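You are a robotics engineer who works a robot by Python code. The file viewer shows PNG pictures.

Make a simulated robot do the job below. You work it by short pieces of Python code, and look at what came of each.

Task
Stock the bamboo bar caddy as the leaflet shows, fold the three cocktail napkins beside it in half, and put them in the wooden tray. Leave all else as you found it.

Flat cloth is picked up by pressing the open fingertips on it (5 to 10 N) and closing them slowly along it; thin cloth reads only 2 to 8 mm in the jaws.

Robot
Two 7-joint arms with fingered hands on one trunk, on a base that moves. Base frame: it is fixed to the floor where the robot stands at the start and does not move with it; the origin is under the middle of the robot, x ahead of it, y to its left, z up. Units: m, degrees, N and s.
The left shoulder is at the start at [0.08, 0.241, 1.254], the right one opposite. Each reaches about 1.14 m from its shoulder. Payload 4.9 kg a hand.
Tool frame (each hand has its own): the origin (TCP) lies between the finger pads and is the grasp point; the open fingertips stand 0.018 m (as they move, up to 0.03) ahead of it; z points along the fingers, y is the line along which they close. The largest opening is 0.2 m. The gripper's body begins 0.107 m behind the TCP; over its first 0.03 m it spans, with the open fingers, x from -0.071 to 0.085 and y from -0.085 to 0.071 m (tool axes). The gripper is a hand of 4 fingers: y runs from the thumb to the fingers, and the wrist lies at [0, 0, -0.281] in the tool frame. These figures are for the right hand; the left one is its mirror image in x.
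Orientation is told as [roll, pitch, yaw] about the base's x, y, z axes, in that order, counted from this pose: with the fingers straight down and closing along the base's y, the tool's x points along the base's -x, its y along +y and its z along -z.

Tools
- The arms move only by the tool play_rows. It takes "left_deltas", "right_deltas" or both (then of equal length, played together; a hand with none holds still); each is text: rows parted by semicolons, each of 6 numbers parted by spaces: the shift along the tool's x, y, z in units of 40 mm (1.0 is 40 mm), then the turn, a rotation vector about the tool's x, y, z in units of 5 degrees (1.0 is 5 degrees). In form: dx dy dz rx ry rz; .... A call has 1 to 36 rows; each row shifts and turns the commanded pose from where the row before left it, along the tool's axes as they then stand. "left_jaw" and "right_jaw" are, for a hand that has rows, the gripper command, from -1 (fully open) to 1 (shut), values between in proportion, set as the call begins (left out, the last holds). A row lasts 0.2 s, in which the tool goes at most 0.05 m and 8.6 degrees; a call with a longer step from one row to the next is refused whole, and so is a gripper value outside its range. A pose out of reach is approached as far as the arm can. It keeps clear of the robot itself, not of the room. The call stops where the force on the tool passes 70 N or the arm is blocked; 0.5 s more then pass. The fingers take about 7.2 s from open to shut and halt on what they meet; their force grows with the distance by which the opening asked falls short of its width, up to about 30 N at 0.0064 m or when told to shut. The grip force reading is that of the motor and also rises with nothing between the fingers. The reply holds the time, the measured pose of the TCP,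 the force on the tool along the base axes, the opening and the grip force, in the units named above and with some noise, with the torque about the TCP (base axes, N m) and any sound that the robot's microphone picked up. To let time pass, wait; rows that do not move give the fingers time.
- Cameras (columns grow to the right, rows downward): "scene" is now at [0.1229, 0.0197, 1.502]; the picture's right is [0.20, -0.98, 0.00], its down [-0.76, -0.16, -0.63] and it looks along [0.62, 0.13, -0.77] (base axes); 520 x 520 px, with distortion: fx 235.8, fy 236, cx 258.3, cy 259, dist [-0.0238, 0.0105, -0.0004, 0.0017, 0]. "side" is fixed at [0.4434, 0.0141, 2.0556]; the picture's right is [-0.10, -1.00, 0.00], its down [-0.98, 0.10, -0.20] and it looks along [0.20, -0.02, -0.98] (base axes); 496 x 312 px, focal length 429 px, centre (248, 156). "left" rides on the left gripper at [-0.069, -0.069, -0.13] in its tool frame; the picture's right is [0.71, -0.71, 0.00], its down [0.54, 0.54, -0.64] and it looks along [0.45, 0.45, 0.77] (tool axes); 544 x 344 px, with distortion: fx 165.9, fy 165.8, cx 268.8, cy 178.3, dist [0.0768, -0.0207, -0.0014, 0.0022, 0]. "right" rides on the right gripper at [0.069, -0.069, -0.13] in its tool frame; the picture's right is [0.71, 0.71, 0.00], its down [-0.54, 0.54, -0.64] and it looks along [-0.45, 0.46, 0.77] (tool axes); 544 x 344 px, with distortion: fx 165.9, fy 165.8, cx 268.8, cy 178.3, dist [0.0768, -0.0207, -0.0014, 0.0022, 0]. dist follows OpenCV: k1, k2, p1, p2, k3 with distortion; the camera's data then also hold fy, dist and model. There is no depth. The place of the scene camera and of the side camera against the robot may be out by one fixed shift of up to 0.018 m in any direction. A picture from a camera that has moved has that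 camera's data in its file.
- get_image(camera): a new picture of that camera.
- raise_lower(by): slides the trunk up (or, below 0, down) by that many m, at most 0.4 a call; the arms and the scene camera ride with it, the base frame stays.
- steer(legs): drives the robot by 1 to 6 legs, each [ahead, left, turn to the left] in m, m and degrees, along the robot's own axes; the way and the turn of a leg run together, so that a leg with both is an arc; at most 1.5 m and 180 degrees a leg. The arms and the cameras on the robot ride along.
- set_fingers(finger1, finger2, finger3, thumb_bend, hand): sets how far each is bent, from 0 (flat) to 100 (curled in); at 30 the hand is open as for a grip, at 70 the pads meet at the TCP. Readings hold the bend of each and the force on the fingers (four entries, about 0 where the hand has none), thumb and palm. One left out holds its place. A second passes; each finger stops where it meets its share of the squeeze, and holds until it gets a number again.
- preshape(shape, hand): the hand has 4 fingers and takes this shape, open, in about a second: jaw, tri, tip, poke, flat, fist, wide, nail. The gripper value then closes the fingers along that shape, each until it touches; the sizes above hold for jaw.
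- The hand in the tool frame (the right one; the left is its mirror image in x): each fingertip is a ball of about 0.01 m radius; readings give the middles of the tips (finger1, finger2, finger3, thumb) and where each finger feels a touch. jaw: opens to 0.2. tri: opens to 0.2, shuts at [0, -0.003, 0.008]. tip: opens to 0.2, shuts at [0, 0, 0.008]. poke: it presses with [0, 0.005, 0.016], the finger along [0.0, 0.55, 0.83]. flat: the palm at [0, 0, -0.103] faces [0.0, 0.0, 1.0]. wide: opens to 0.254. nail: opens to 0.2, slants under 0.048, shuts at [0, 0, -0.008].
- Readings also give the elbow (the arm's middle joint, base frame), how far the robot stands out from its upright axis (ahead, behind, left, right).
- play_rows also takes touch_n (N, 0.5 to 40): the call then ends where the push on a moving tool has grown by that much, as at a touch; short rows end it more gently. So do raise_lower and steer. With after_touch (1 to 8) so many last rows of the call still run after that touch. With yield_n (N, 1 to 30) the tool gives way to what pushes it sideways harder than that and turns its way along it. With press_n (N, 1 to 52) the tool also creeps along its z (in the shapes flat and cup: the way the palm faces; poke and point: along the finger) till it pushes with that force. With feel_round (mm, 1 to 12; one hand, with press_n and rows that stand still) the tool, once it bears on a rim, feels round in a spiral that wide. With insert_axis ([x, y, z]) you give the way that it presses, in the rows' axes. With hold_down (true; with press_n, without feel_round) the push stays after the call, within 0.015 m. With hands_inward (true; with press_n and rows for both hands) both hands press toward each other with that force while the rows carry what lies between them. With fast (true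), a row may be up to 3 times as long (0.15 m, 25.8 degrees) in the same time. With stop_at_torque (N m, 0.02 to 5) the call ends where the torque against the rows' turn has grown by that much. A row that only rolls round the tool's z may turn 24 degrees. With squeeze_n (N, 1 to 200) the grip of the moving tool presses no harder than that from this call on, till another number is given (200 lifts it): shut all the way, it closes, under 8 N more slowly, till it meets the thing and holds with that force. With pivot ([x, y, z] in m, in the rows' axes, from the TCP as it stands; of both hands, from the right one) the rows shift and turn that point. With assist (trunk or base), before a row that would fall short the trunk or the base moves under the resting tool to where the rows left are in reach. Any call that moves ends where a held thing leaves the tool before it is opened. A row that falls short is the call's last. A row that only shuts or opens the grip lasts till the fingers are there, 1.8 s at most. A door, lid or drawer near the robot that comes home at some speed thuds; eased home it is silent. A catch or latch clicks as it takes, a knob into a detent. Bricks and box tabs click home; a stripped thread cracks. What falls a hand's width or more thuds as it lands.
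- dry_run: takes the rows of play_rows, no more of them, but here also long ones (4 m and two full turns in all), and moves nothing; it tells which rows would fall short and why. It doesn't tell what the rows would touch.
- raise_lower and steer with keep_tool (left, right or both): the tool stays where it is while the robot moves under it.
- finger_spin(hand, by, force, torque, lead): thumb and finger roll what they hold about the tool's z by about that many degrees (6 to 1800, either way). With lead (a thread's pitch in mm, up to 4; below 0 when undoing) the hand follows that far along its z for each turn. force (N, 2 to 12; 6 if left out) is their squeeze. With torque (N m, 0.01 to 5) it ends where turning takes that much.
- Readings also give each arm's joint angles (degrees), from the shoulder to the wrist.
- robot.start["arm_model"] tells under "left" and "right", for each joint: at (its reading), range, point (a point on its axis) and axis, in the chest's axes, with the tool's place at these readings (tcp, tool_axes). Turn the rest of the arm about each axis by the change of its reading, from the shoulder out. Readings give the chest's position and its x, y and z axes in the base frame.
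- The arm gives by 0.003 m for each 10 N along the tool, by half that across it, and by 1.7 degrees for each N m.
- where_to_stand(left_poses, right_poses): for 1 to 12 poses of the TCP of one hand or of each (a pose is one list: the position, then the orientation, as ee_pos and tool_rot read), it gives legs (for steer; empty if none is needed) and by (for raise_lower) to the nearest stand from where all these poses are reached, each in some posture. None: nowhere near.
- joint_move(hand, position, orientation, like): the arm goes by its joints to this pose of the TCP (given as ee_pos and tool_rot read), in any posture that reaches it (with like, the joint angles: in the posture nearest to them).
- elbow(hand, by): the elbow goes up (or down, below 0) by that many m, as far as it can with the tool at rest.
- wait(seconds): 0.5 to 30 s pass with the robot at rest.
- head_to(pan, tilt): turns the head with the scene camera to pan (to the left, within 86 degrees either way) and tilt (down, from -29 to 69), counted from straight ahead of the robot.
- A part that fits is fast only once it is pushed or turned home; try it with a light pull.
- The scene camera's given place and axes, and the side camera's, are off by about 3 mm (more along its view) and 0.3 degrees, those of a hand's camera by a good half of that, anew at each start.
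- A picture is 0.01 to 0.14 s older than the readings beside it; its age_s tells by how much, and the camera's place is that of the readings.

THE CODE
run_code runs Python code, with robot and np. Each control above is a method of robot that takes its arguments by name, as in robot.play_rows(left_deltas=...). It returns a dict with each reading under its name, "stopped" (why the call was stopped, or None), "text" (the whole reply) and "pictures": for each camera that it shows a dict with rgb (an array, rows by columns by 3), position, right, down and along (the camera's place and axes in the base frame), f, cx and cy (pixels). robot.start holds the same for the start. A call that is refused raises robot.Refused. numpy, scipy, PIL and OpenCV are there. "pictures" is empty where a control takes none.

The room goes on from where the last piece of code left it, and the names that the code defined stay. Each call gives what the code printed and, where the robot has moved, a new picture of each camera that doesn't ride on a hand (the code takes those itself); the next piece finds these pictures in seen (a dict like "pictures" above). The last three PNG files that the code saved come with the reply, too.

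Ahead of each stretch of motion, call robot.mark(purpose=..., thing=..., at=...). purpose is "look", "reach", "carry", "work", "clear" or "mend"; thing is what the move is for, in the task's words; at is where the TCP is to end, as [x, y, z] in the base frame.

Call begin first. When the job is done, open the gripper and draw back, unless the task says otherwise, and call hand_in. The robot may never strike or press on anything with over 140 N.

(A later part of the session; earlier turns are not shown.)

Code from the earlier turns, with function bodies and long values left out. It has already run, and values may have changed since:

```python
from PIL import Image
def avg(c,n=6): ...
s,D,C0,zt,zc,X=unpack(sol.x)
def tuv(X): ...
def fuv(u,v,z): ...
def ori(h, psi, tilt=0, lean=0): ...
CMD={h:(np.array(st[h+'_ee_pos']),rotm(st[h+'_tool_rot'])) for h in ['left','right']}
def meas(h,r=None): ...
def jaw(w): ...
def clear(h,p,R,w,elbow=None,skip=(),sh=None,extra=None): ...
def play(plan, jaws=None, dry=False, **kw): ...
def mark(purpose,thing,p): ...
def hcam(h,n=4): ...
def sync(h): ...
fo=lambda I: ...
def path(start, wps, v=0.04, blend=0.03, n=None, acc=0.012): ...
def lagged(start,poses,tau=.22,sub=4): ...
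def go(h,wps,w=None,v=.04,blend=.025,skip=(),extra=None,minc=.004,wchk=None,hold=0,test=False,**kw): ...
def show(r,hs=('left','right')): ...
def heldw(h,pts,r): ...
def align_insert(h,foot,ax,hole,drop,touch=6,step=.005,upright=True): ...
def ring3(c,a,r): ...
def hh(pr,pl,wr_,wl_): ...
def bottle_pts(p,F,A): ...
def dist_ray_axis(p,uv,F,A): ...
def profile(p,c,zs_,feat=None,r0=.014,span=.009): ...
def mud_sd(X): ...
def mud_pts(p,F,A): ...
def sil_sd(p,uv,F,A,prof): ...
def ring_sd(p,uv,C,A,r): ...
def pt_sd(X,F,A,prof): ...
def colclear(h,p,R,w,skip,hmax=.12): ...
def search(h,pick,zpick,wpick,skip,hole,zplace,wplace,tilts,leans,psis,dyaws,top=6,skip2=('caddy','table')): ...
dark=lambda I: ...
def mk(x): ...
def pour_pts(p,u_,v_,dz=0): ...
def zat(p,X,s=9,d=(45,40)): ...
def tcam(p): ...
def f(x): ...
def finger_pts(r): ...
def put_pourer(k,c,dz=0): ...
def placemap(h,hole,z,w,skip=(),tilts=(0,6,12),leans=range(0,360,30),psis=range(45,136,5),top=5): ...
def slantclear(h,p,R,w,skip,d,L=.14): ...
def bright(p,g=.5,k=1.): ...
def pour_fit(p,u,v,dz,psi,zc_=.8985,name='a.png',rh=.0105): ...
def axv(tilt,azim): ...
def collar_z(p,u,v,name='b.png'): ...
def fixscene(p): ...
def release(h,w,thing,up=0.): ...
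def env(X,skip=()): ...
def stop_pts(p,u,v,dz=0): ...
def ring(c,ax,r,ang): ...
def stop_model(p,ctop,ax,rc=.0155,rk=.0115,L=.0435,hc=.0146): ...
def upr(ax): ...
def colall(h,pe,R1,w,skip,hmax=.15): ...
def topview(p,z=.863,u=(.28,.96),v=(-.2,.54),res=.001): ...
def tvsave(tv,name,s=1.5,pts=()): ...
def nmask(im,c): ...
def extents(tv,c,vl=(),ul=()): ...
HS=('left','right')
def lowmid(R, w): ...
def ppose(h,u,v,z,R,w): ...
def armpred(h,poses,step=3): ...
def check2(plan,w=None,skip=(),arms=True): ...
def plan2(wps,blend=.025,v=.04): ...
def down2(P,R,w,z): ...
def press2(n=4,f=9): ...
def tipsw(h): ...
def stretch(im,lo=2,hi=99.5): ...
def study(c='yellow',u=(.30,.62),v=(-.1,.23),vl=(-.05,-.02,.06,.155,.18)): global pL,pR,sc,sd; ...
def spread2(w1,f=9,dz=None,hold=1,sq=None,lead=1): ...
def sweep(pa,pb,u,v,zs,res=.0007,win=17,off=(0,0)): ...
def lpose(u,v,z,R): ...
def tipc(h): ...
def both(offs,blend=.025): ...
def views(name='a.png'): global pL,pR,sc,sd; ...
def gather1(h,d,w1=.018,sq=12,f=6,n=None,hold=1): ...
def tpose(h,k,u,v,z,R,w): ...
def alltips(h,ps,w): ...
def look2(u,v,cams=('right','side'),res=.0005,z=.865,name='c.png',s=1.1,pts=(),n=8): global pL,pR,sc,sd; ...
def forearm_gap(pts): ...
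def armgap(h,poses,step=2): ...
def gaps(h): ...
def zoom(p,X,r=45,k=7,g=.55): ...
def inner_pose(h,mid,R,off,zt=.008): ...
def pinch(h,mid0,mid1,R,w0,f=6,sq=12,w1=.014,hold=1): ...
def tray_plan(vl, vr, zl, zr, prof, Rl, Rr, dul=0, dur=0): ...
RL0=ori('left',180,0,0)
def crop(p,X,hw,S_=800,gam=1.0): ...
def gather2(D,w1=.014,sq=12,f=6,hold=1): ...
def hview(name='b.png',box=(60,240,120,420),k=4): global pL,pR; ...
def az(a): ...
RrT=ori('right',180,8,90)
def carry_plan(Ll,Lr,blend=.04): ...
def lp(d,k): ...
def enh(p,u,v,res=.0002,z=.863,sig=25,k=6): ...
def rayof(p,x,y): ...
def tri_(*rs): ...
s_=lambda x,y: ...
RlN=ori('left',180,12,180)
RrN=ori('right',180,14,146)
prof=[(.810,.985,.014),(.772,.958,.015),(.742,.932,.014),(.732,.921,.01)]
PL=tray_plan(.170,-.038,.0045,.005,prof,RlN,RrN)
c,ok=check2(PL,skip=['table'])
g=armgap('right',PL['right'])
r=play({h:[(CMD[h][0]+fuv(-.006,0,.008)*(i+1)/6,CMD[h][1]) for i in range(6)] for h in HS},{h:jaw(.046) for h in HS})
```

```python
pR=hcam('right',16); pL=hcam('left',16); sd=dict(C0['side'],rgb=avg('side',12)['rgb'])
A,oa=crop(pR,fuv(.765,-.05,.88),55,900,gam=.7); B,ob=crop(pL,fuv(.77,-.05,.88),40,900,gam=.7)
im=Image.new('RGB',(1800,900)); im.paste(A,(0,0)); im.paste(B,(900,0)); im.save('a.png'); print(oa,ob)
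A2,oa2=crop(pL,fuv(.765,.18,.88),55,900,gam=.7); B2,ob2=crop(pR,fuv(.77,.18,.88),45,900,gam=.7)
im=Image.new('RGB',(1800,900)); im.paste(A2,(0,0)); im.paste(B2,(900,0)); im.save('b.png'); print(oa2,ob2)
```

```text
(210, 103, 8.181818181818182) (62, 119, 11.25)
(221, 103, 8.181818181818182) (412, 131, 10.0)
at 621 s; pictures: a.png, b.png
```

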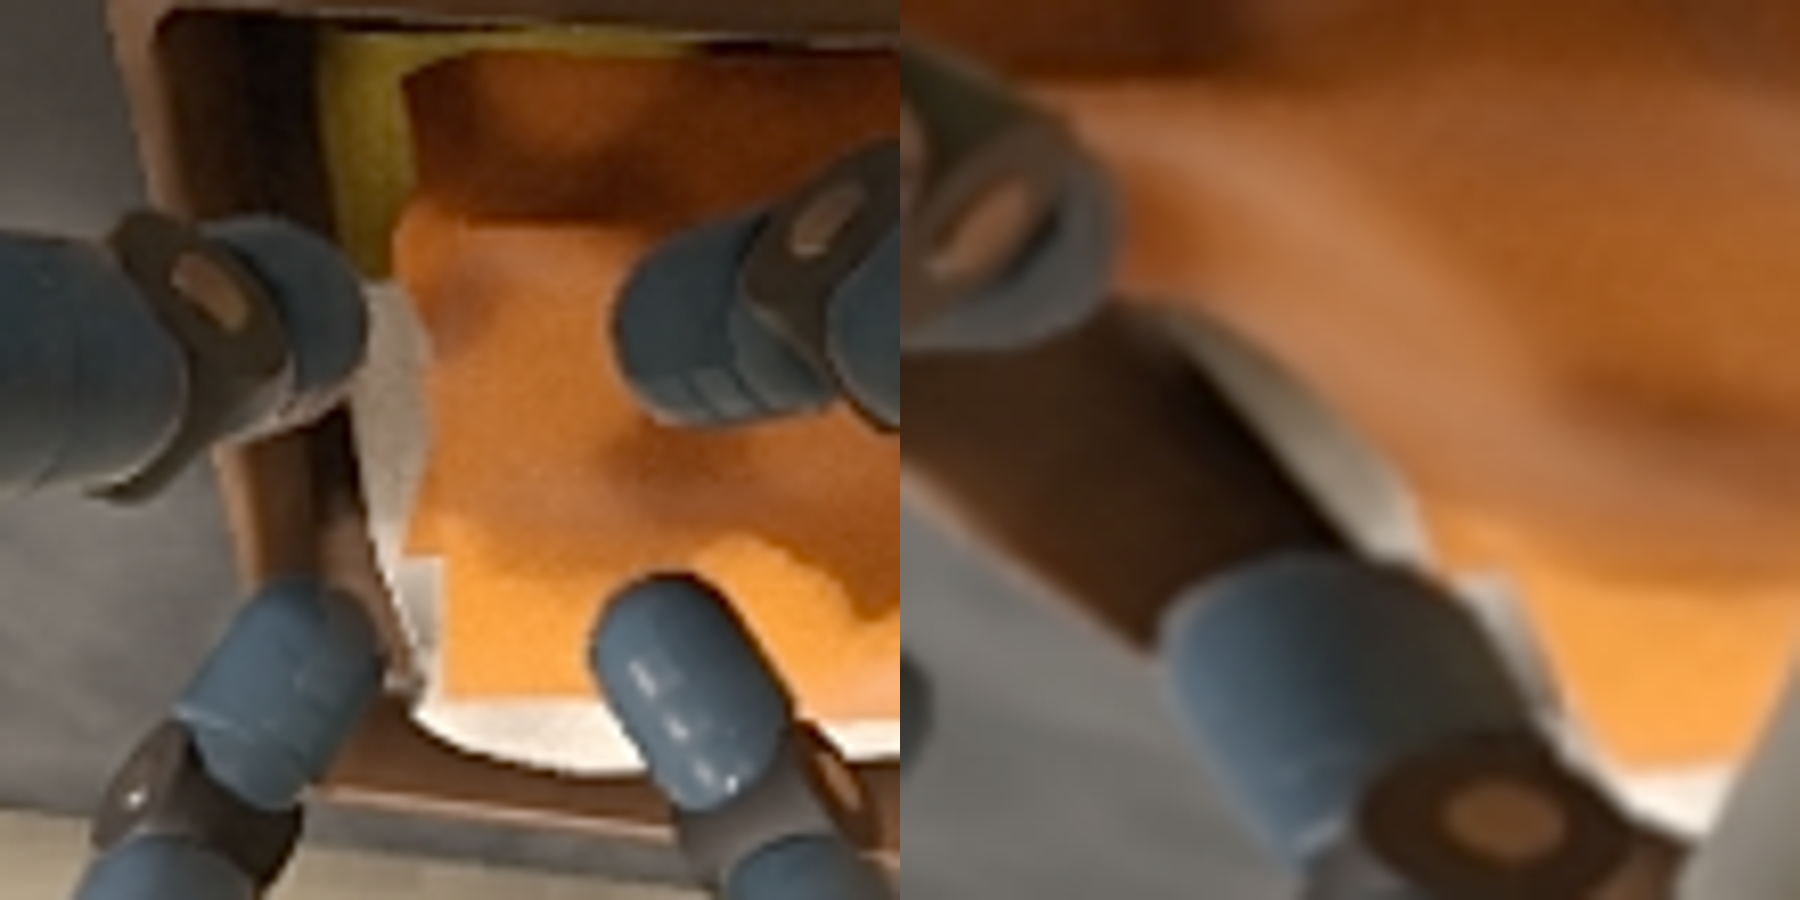

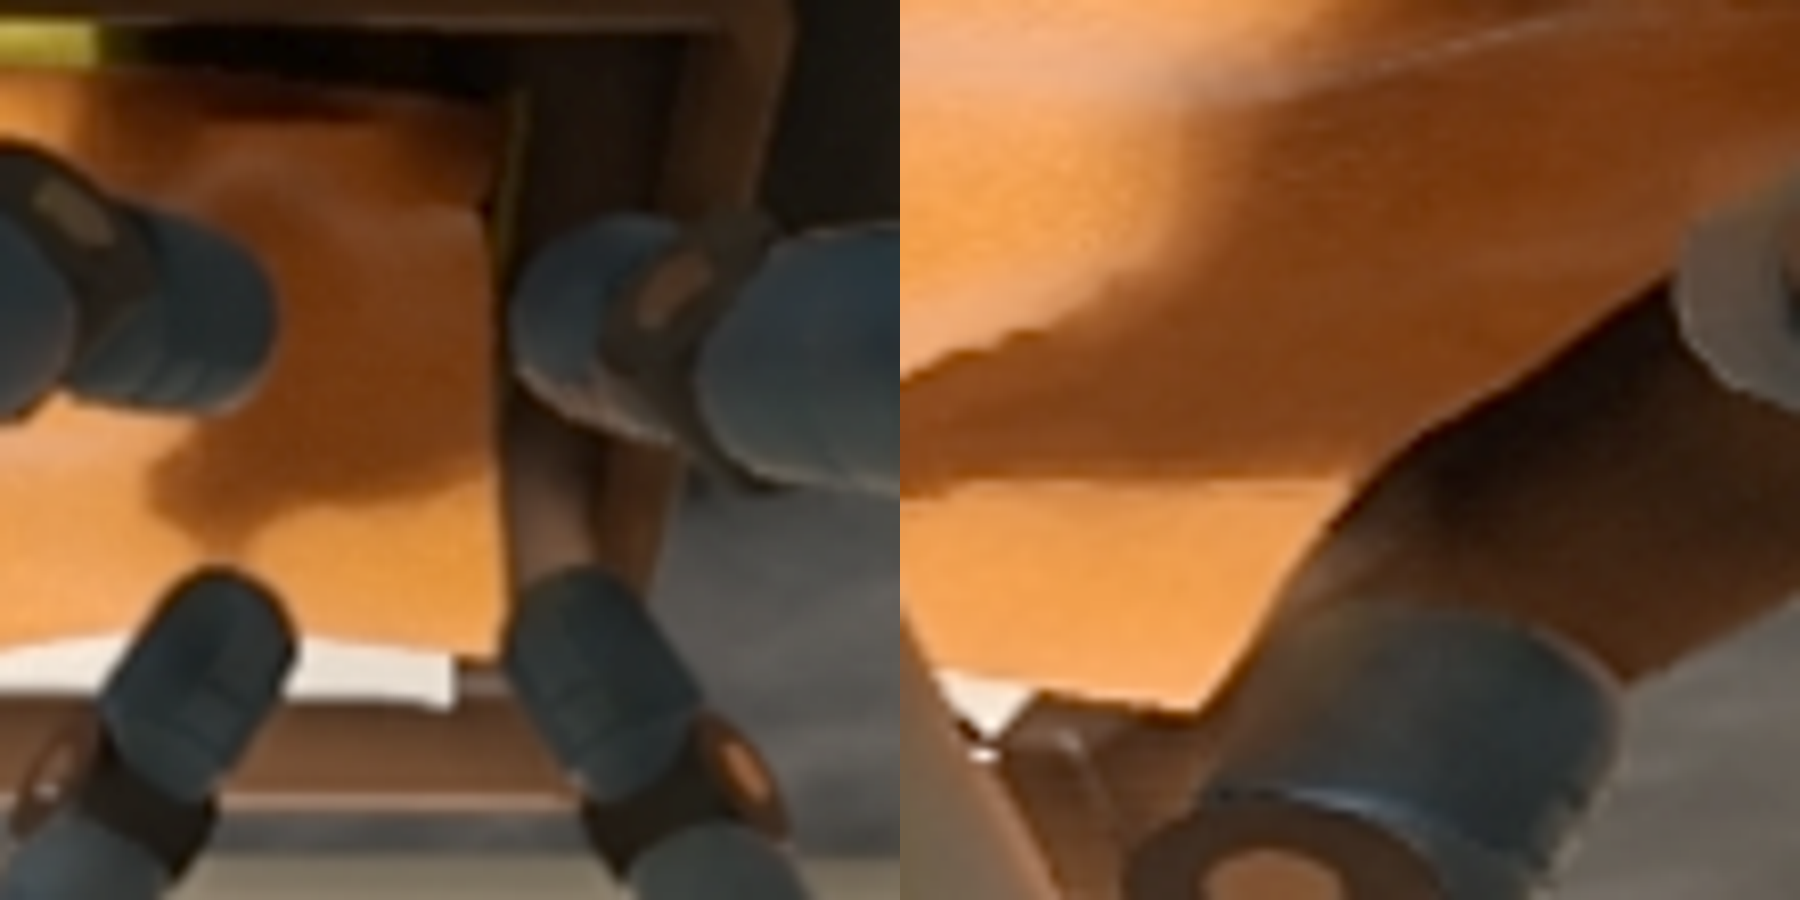

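```python
cR=lambda x,y:rayof(pR,oa[0]+x/oa[2]-.5,oa[1]+y/oa[2]-.5); cL=lambda x,y:rayof(pL,ob[0]+(x-900)/ob[2]-.5,ob[1]+y/ob[2]-.5)
print('notch inner',tri_(cR(442,557),cL(1508,567)))
print('long corner',tri_(cR(440,703),cL(1612,775)))
def onzr(r,z): o,d=r; return tuv(o+d*(z-o[2])/d[2])
for n,q in (('short corner',(400,558)),('crease end',(402,78)),('ridge',(400,225)),('ridge2',(600,225))):
    print(n,[onzr(cR(*q),z).round(3) for z in (.876,.885,.895)])
cL2=lambda x,y:rayof(pL,oa2[0]+x/oa2[2]-.5,oa2[1]+y/oa2[2]-.5); cR2=lambda x,y:rayof(pR,ob2[0]+(x-900)/ob2[2]-.5,ob2[1]+y/ob2[2]-.5)
print('left corner',tri_(cL2(503,660),cR2(1197,713)))
print('left crease',[onzr(cL2(505,100),z).round(3) for z in (.874,.885)])
```

```text
notch inner (array([ 0.7955, -0.0542,  0.8748]), [0.9, 0.9])
long corner (array([ 0.8242, -0.0537,  0.888 ]), [1.0, 1.0])
short corner [array([ 0.797, -0.062,  0.876]), array([ 0.786, -0.06 ,  0.885]), array([ 0.775, -0.057,  0.895])]
crease end [array([ 0.701, -0.056,  0.876]), array([ 0.696, -0.054,  0.885]), array([ 0.69 , -0.052,  0.895])]
ridge [array([ 0.723, -0.057,  0.876]), array([ 0.717, -0.055,  0.885]), array([ 0.71 , -0.053,  0.895])]
ridge2 [array([ 0.721, -0.029,  0.876]), array([ 0.715, -0.028,  0.885]), array([ 0.708, -0.028,  0.895])]
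left corner (array([0.8144, 0.191 , 0.8864]), [1.0, 1.0])
left crease [array([0.704, 0.185, 0.874]), array([0.698, 0.184, 0.885])]
at 621 s; pictures: none, as the robot has not moved
```

```python
for h in HS: sync(h)
a=meas('left')[0]; b=meas('right')[0]
RlE=ori('left',180,15,180); RrE=ori('right',180,15,190)
PL={'left':path(CMD['left'],[(a+fuv(-.004,.008,.07),RlN,.02),(fuv(.53,.35,1.14),RlE,.025)],blend=.04,n=20),
    'right':path(CMD['right'],[(b+fuv(-.004,0,.075),RrN,.02),(fuv(.60,.03,1.19),RrE,.025)],blend=.04,n=20)}
c,ok=check2(PL,{'left':.2,'right':.2},skip=[]); g=armgap('right',PL['right'])
print(hh(PL['right'][-1],PL['left'][-1],.2,.2),{k:round(v*1e3) for k,v in clear('right',*PL['right'][-1],.2).items() if v<.15})
```

```text
left 20 rows [('tray', 16), ('table', 50), ('wall', 178), ('caddy', 262)] (array([  63.,   60.,  -90.,  135.,   56., -101.,    5.]), array([0.193, 0.642, 1.282]), [('tray', 25), ('wall', 180), ('lwall', 203)])
right 20 rows [('tray', 18), ('table', 47), ('caddy', 75), ('orange', 84)] (array([ 47.,  82., -92., 137.,  67., -96.,  59.]), array([ 0.596, -0.391,  1.433]), [('tray', 26), ('caddy', 81), ('orange_c', 88)])
hand-hand 51
every row is in reach
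forearm-card gap [163.0, 178.0, 192.0, 204.0, 215.0, 226.0, 239.0, 251.0, 260.0, 269.0, 271.0] elbow [ 0.596 -0.391  1.433] q [ 47.  82. -92. 137.  67. -96.  59.]
0.15877474626763252 {'card': 94}
at 621 s; pictures: scene, side
```

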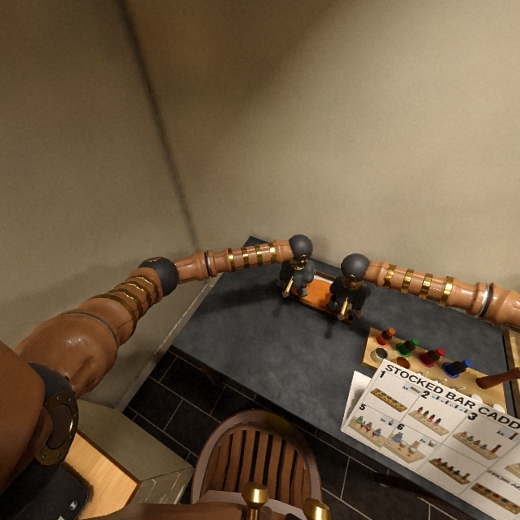

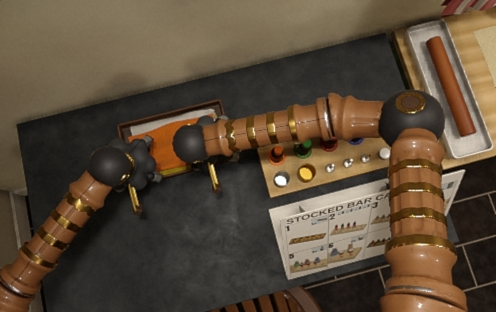

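```python
if ok and g>.02 and c>.01:
    mark('clear','orange napkin',fuv(.53,.35,1.14))
    r=play(PL,{'left':-1,'right':-1}); show(r)
    P=look2((.66,.88),(-.1,.24),cams=('left','right','scene','side'),res=.0005,z=.88,name='a.png',s=1.2)
    sc=avg('scene',16); a_=sc['rgb'][300:500,335:520]; Image.fromarray(a_).resize((185*7,200*7),Image.BICUBIC).save('b.png')
    pR=hcam('right',10); Image.fromarray(bright(pR,.8)['rgb']).resize((544*3,344*3),Image.LANCZOS).save('c.png')
```

```text
t 625.7 stopped: 
left uvz [0.5299 0.3496 1.1402] err [-0.  -0.4  0.2] [-0.1  0.2  0.2] F [0.9, 1.5, -1.8] w 0.1994 ff [0.0, 0.0, 0.0, 0.0, 0.0, 0.1]
   q [62.6, 64.4, -92.2, 136.2, 57.2, -97.9, 8.1] elbow [0.196 0.657 1.308]
right uvz [0.5987 0.0302 1.1894] err [-1.4 -0.  -0.6] [ 0.  -0.5  0.1] F [2.0, 0.4, 1.7] w 0.2 ff [0.0, 0.1, 0.0, 0.0, 0.0, 0.1]
   q [46.9, 81.4, -92.5, 137.6, 66.9, -96.4, 59.3] elbow [ 0.593 -0.39   1.434]
at 626 s; pictures: scene, side, a.png, b.png, c.png
```

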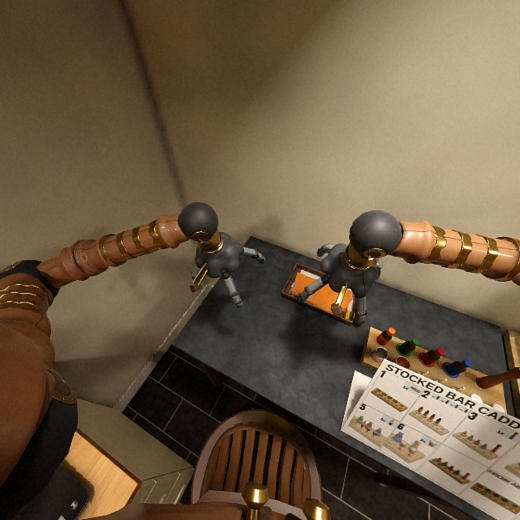

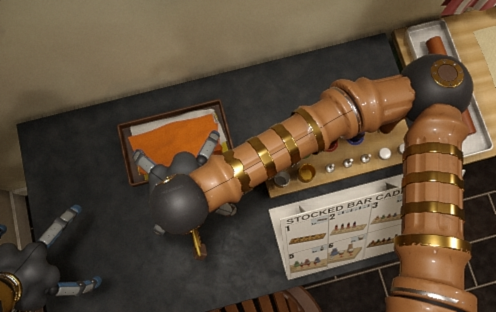

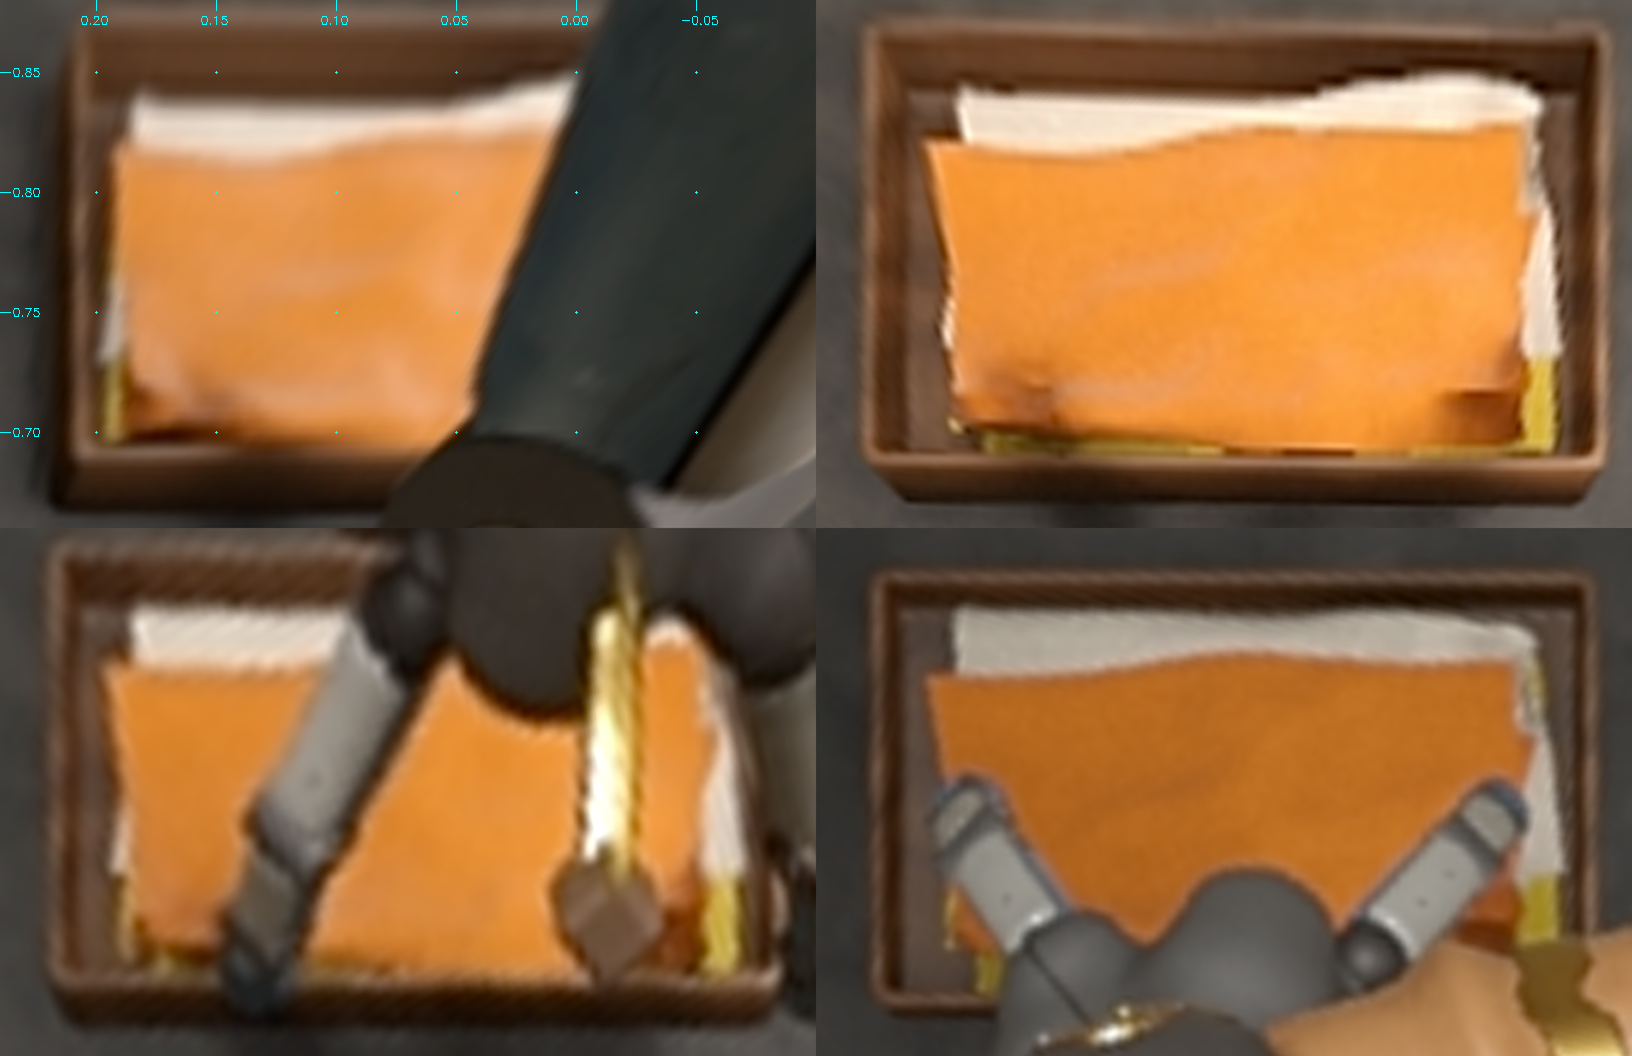

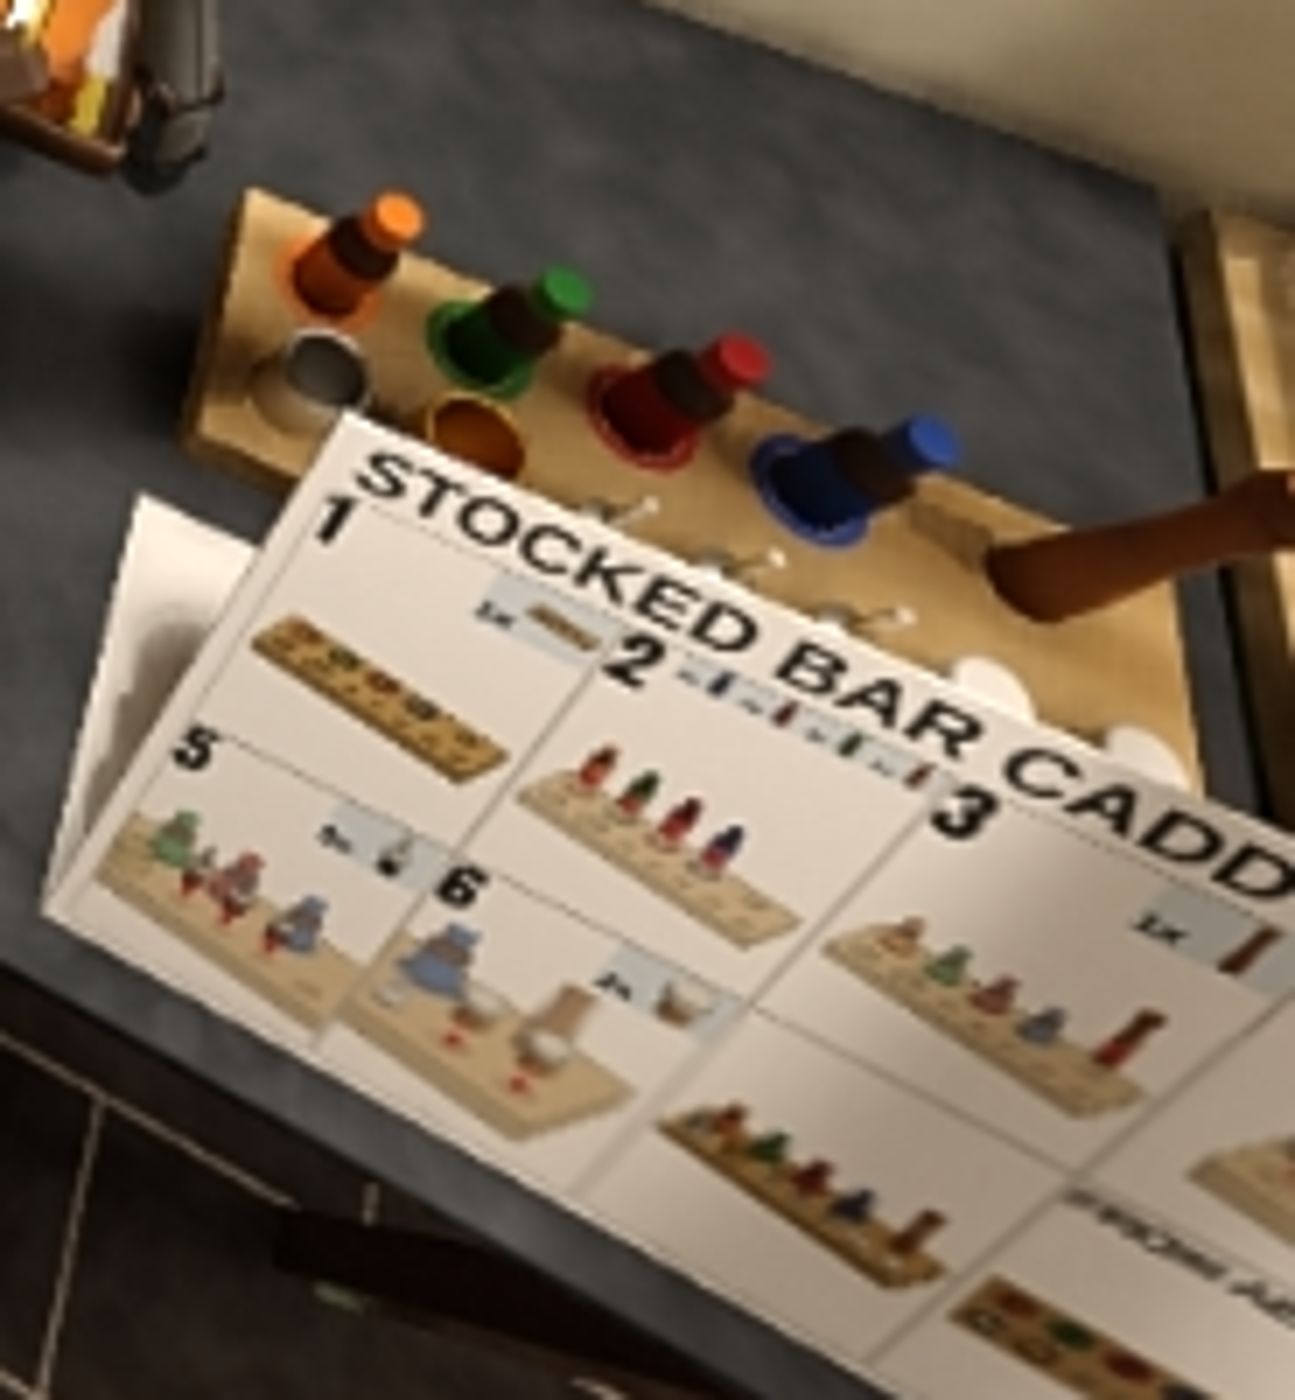

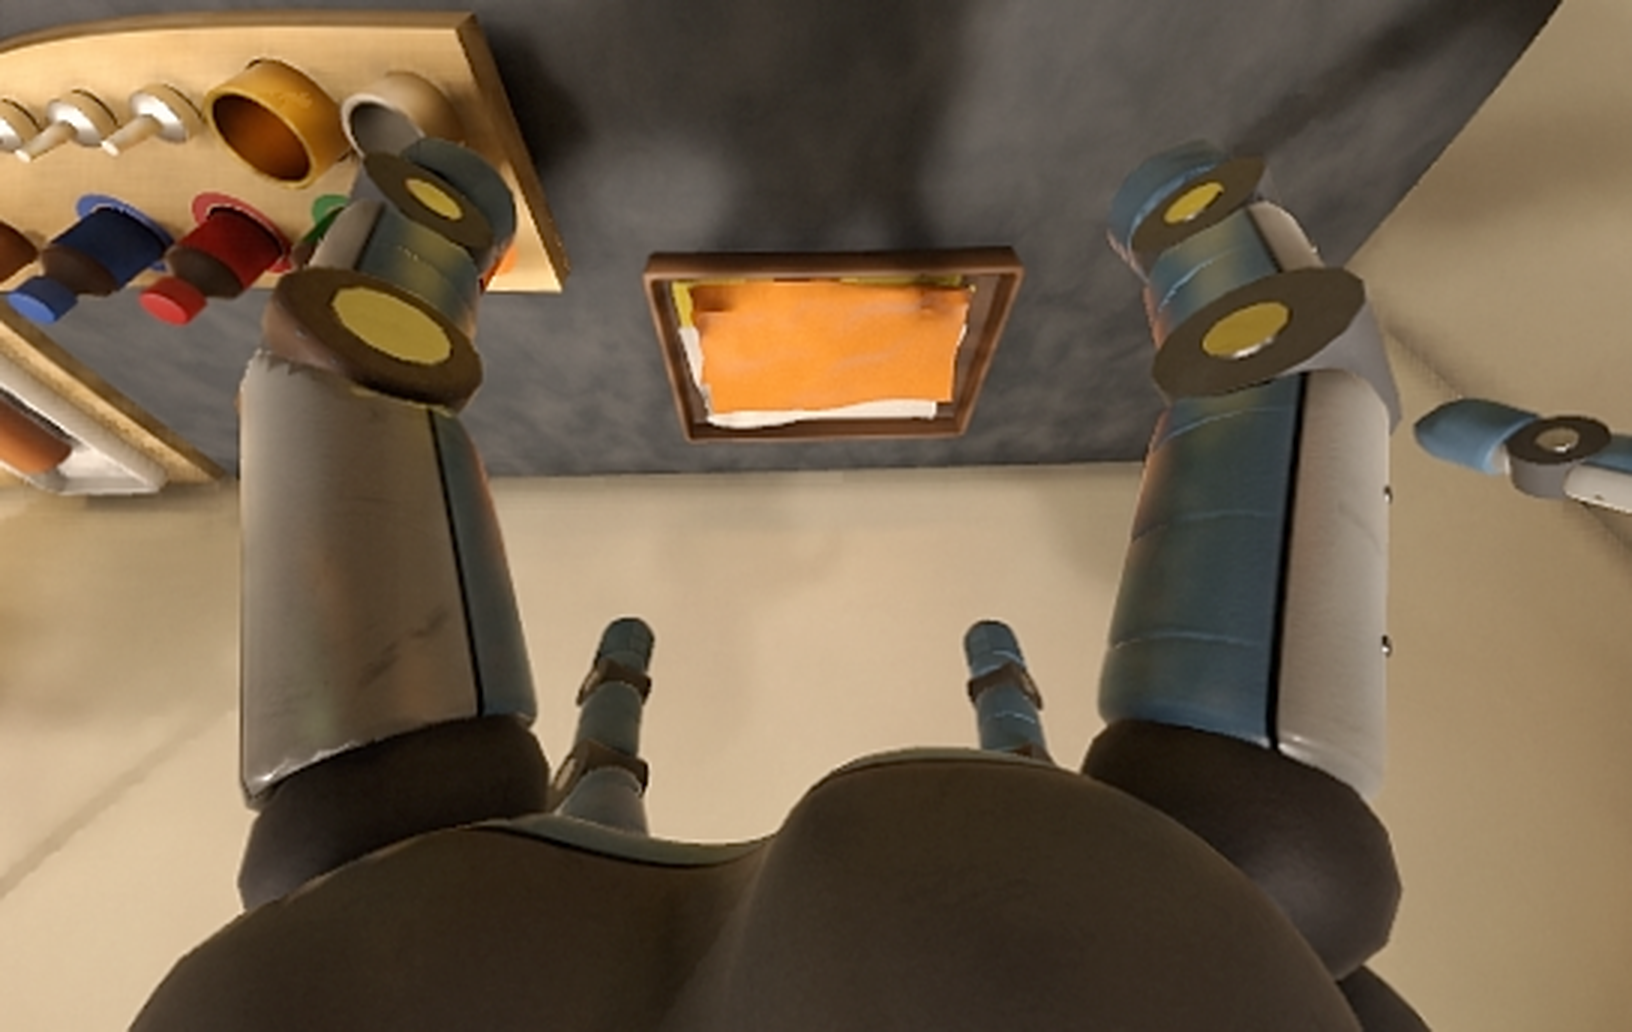

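```python
s0=robot.start['pictures']['side']['rgb']; s1=avg('side',8)['rgb']
im=Image.fromarray(np.vstack([np.asarray(s0,np.uint8),np.asarray(s1,np.uint8)])); im.resize((im.width*3,im.height*3),Image.BICUBIC).save('a.png')
```

```text
at 626 s; pictures: a.png
```

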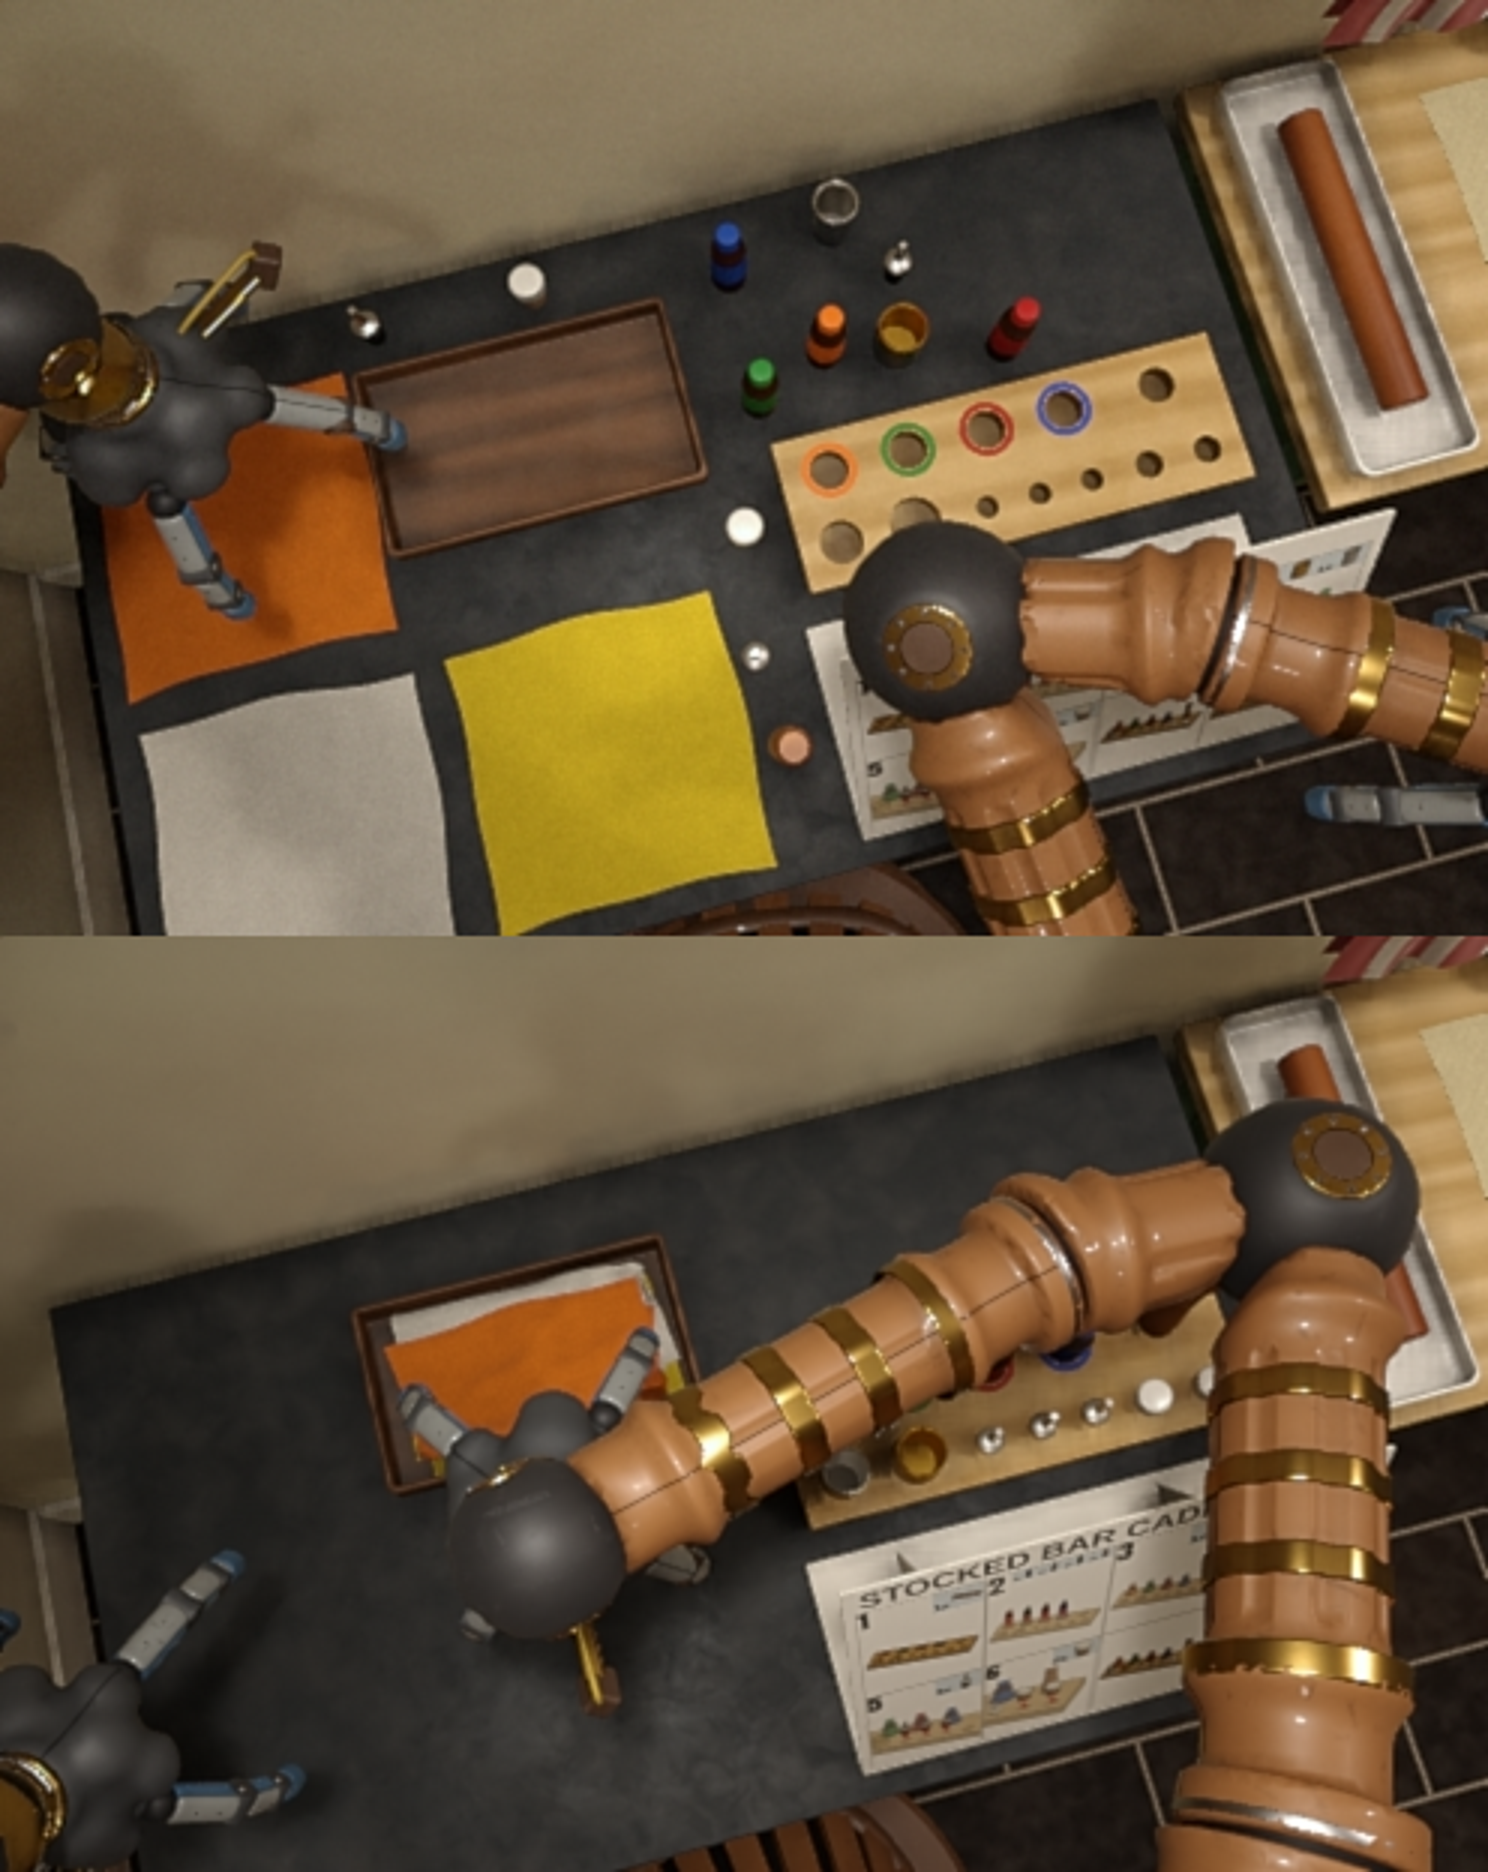

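Request:
hand_in()

```text
Handed in.
```

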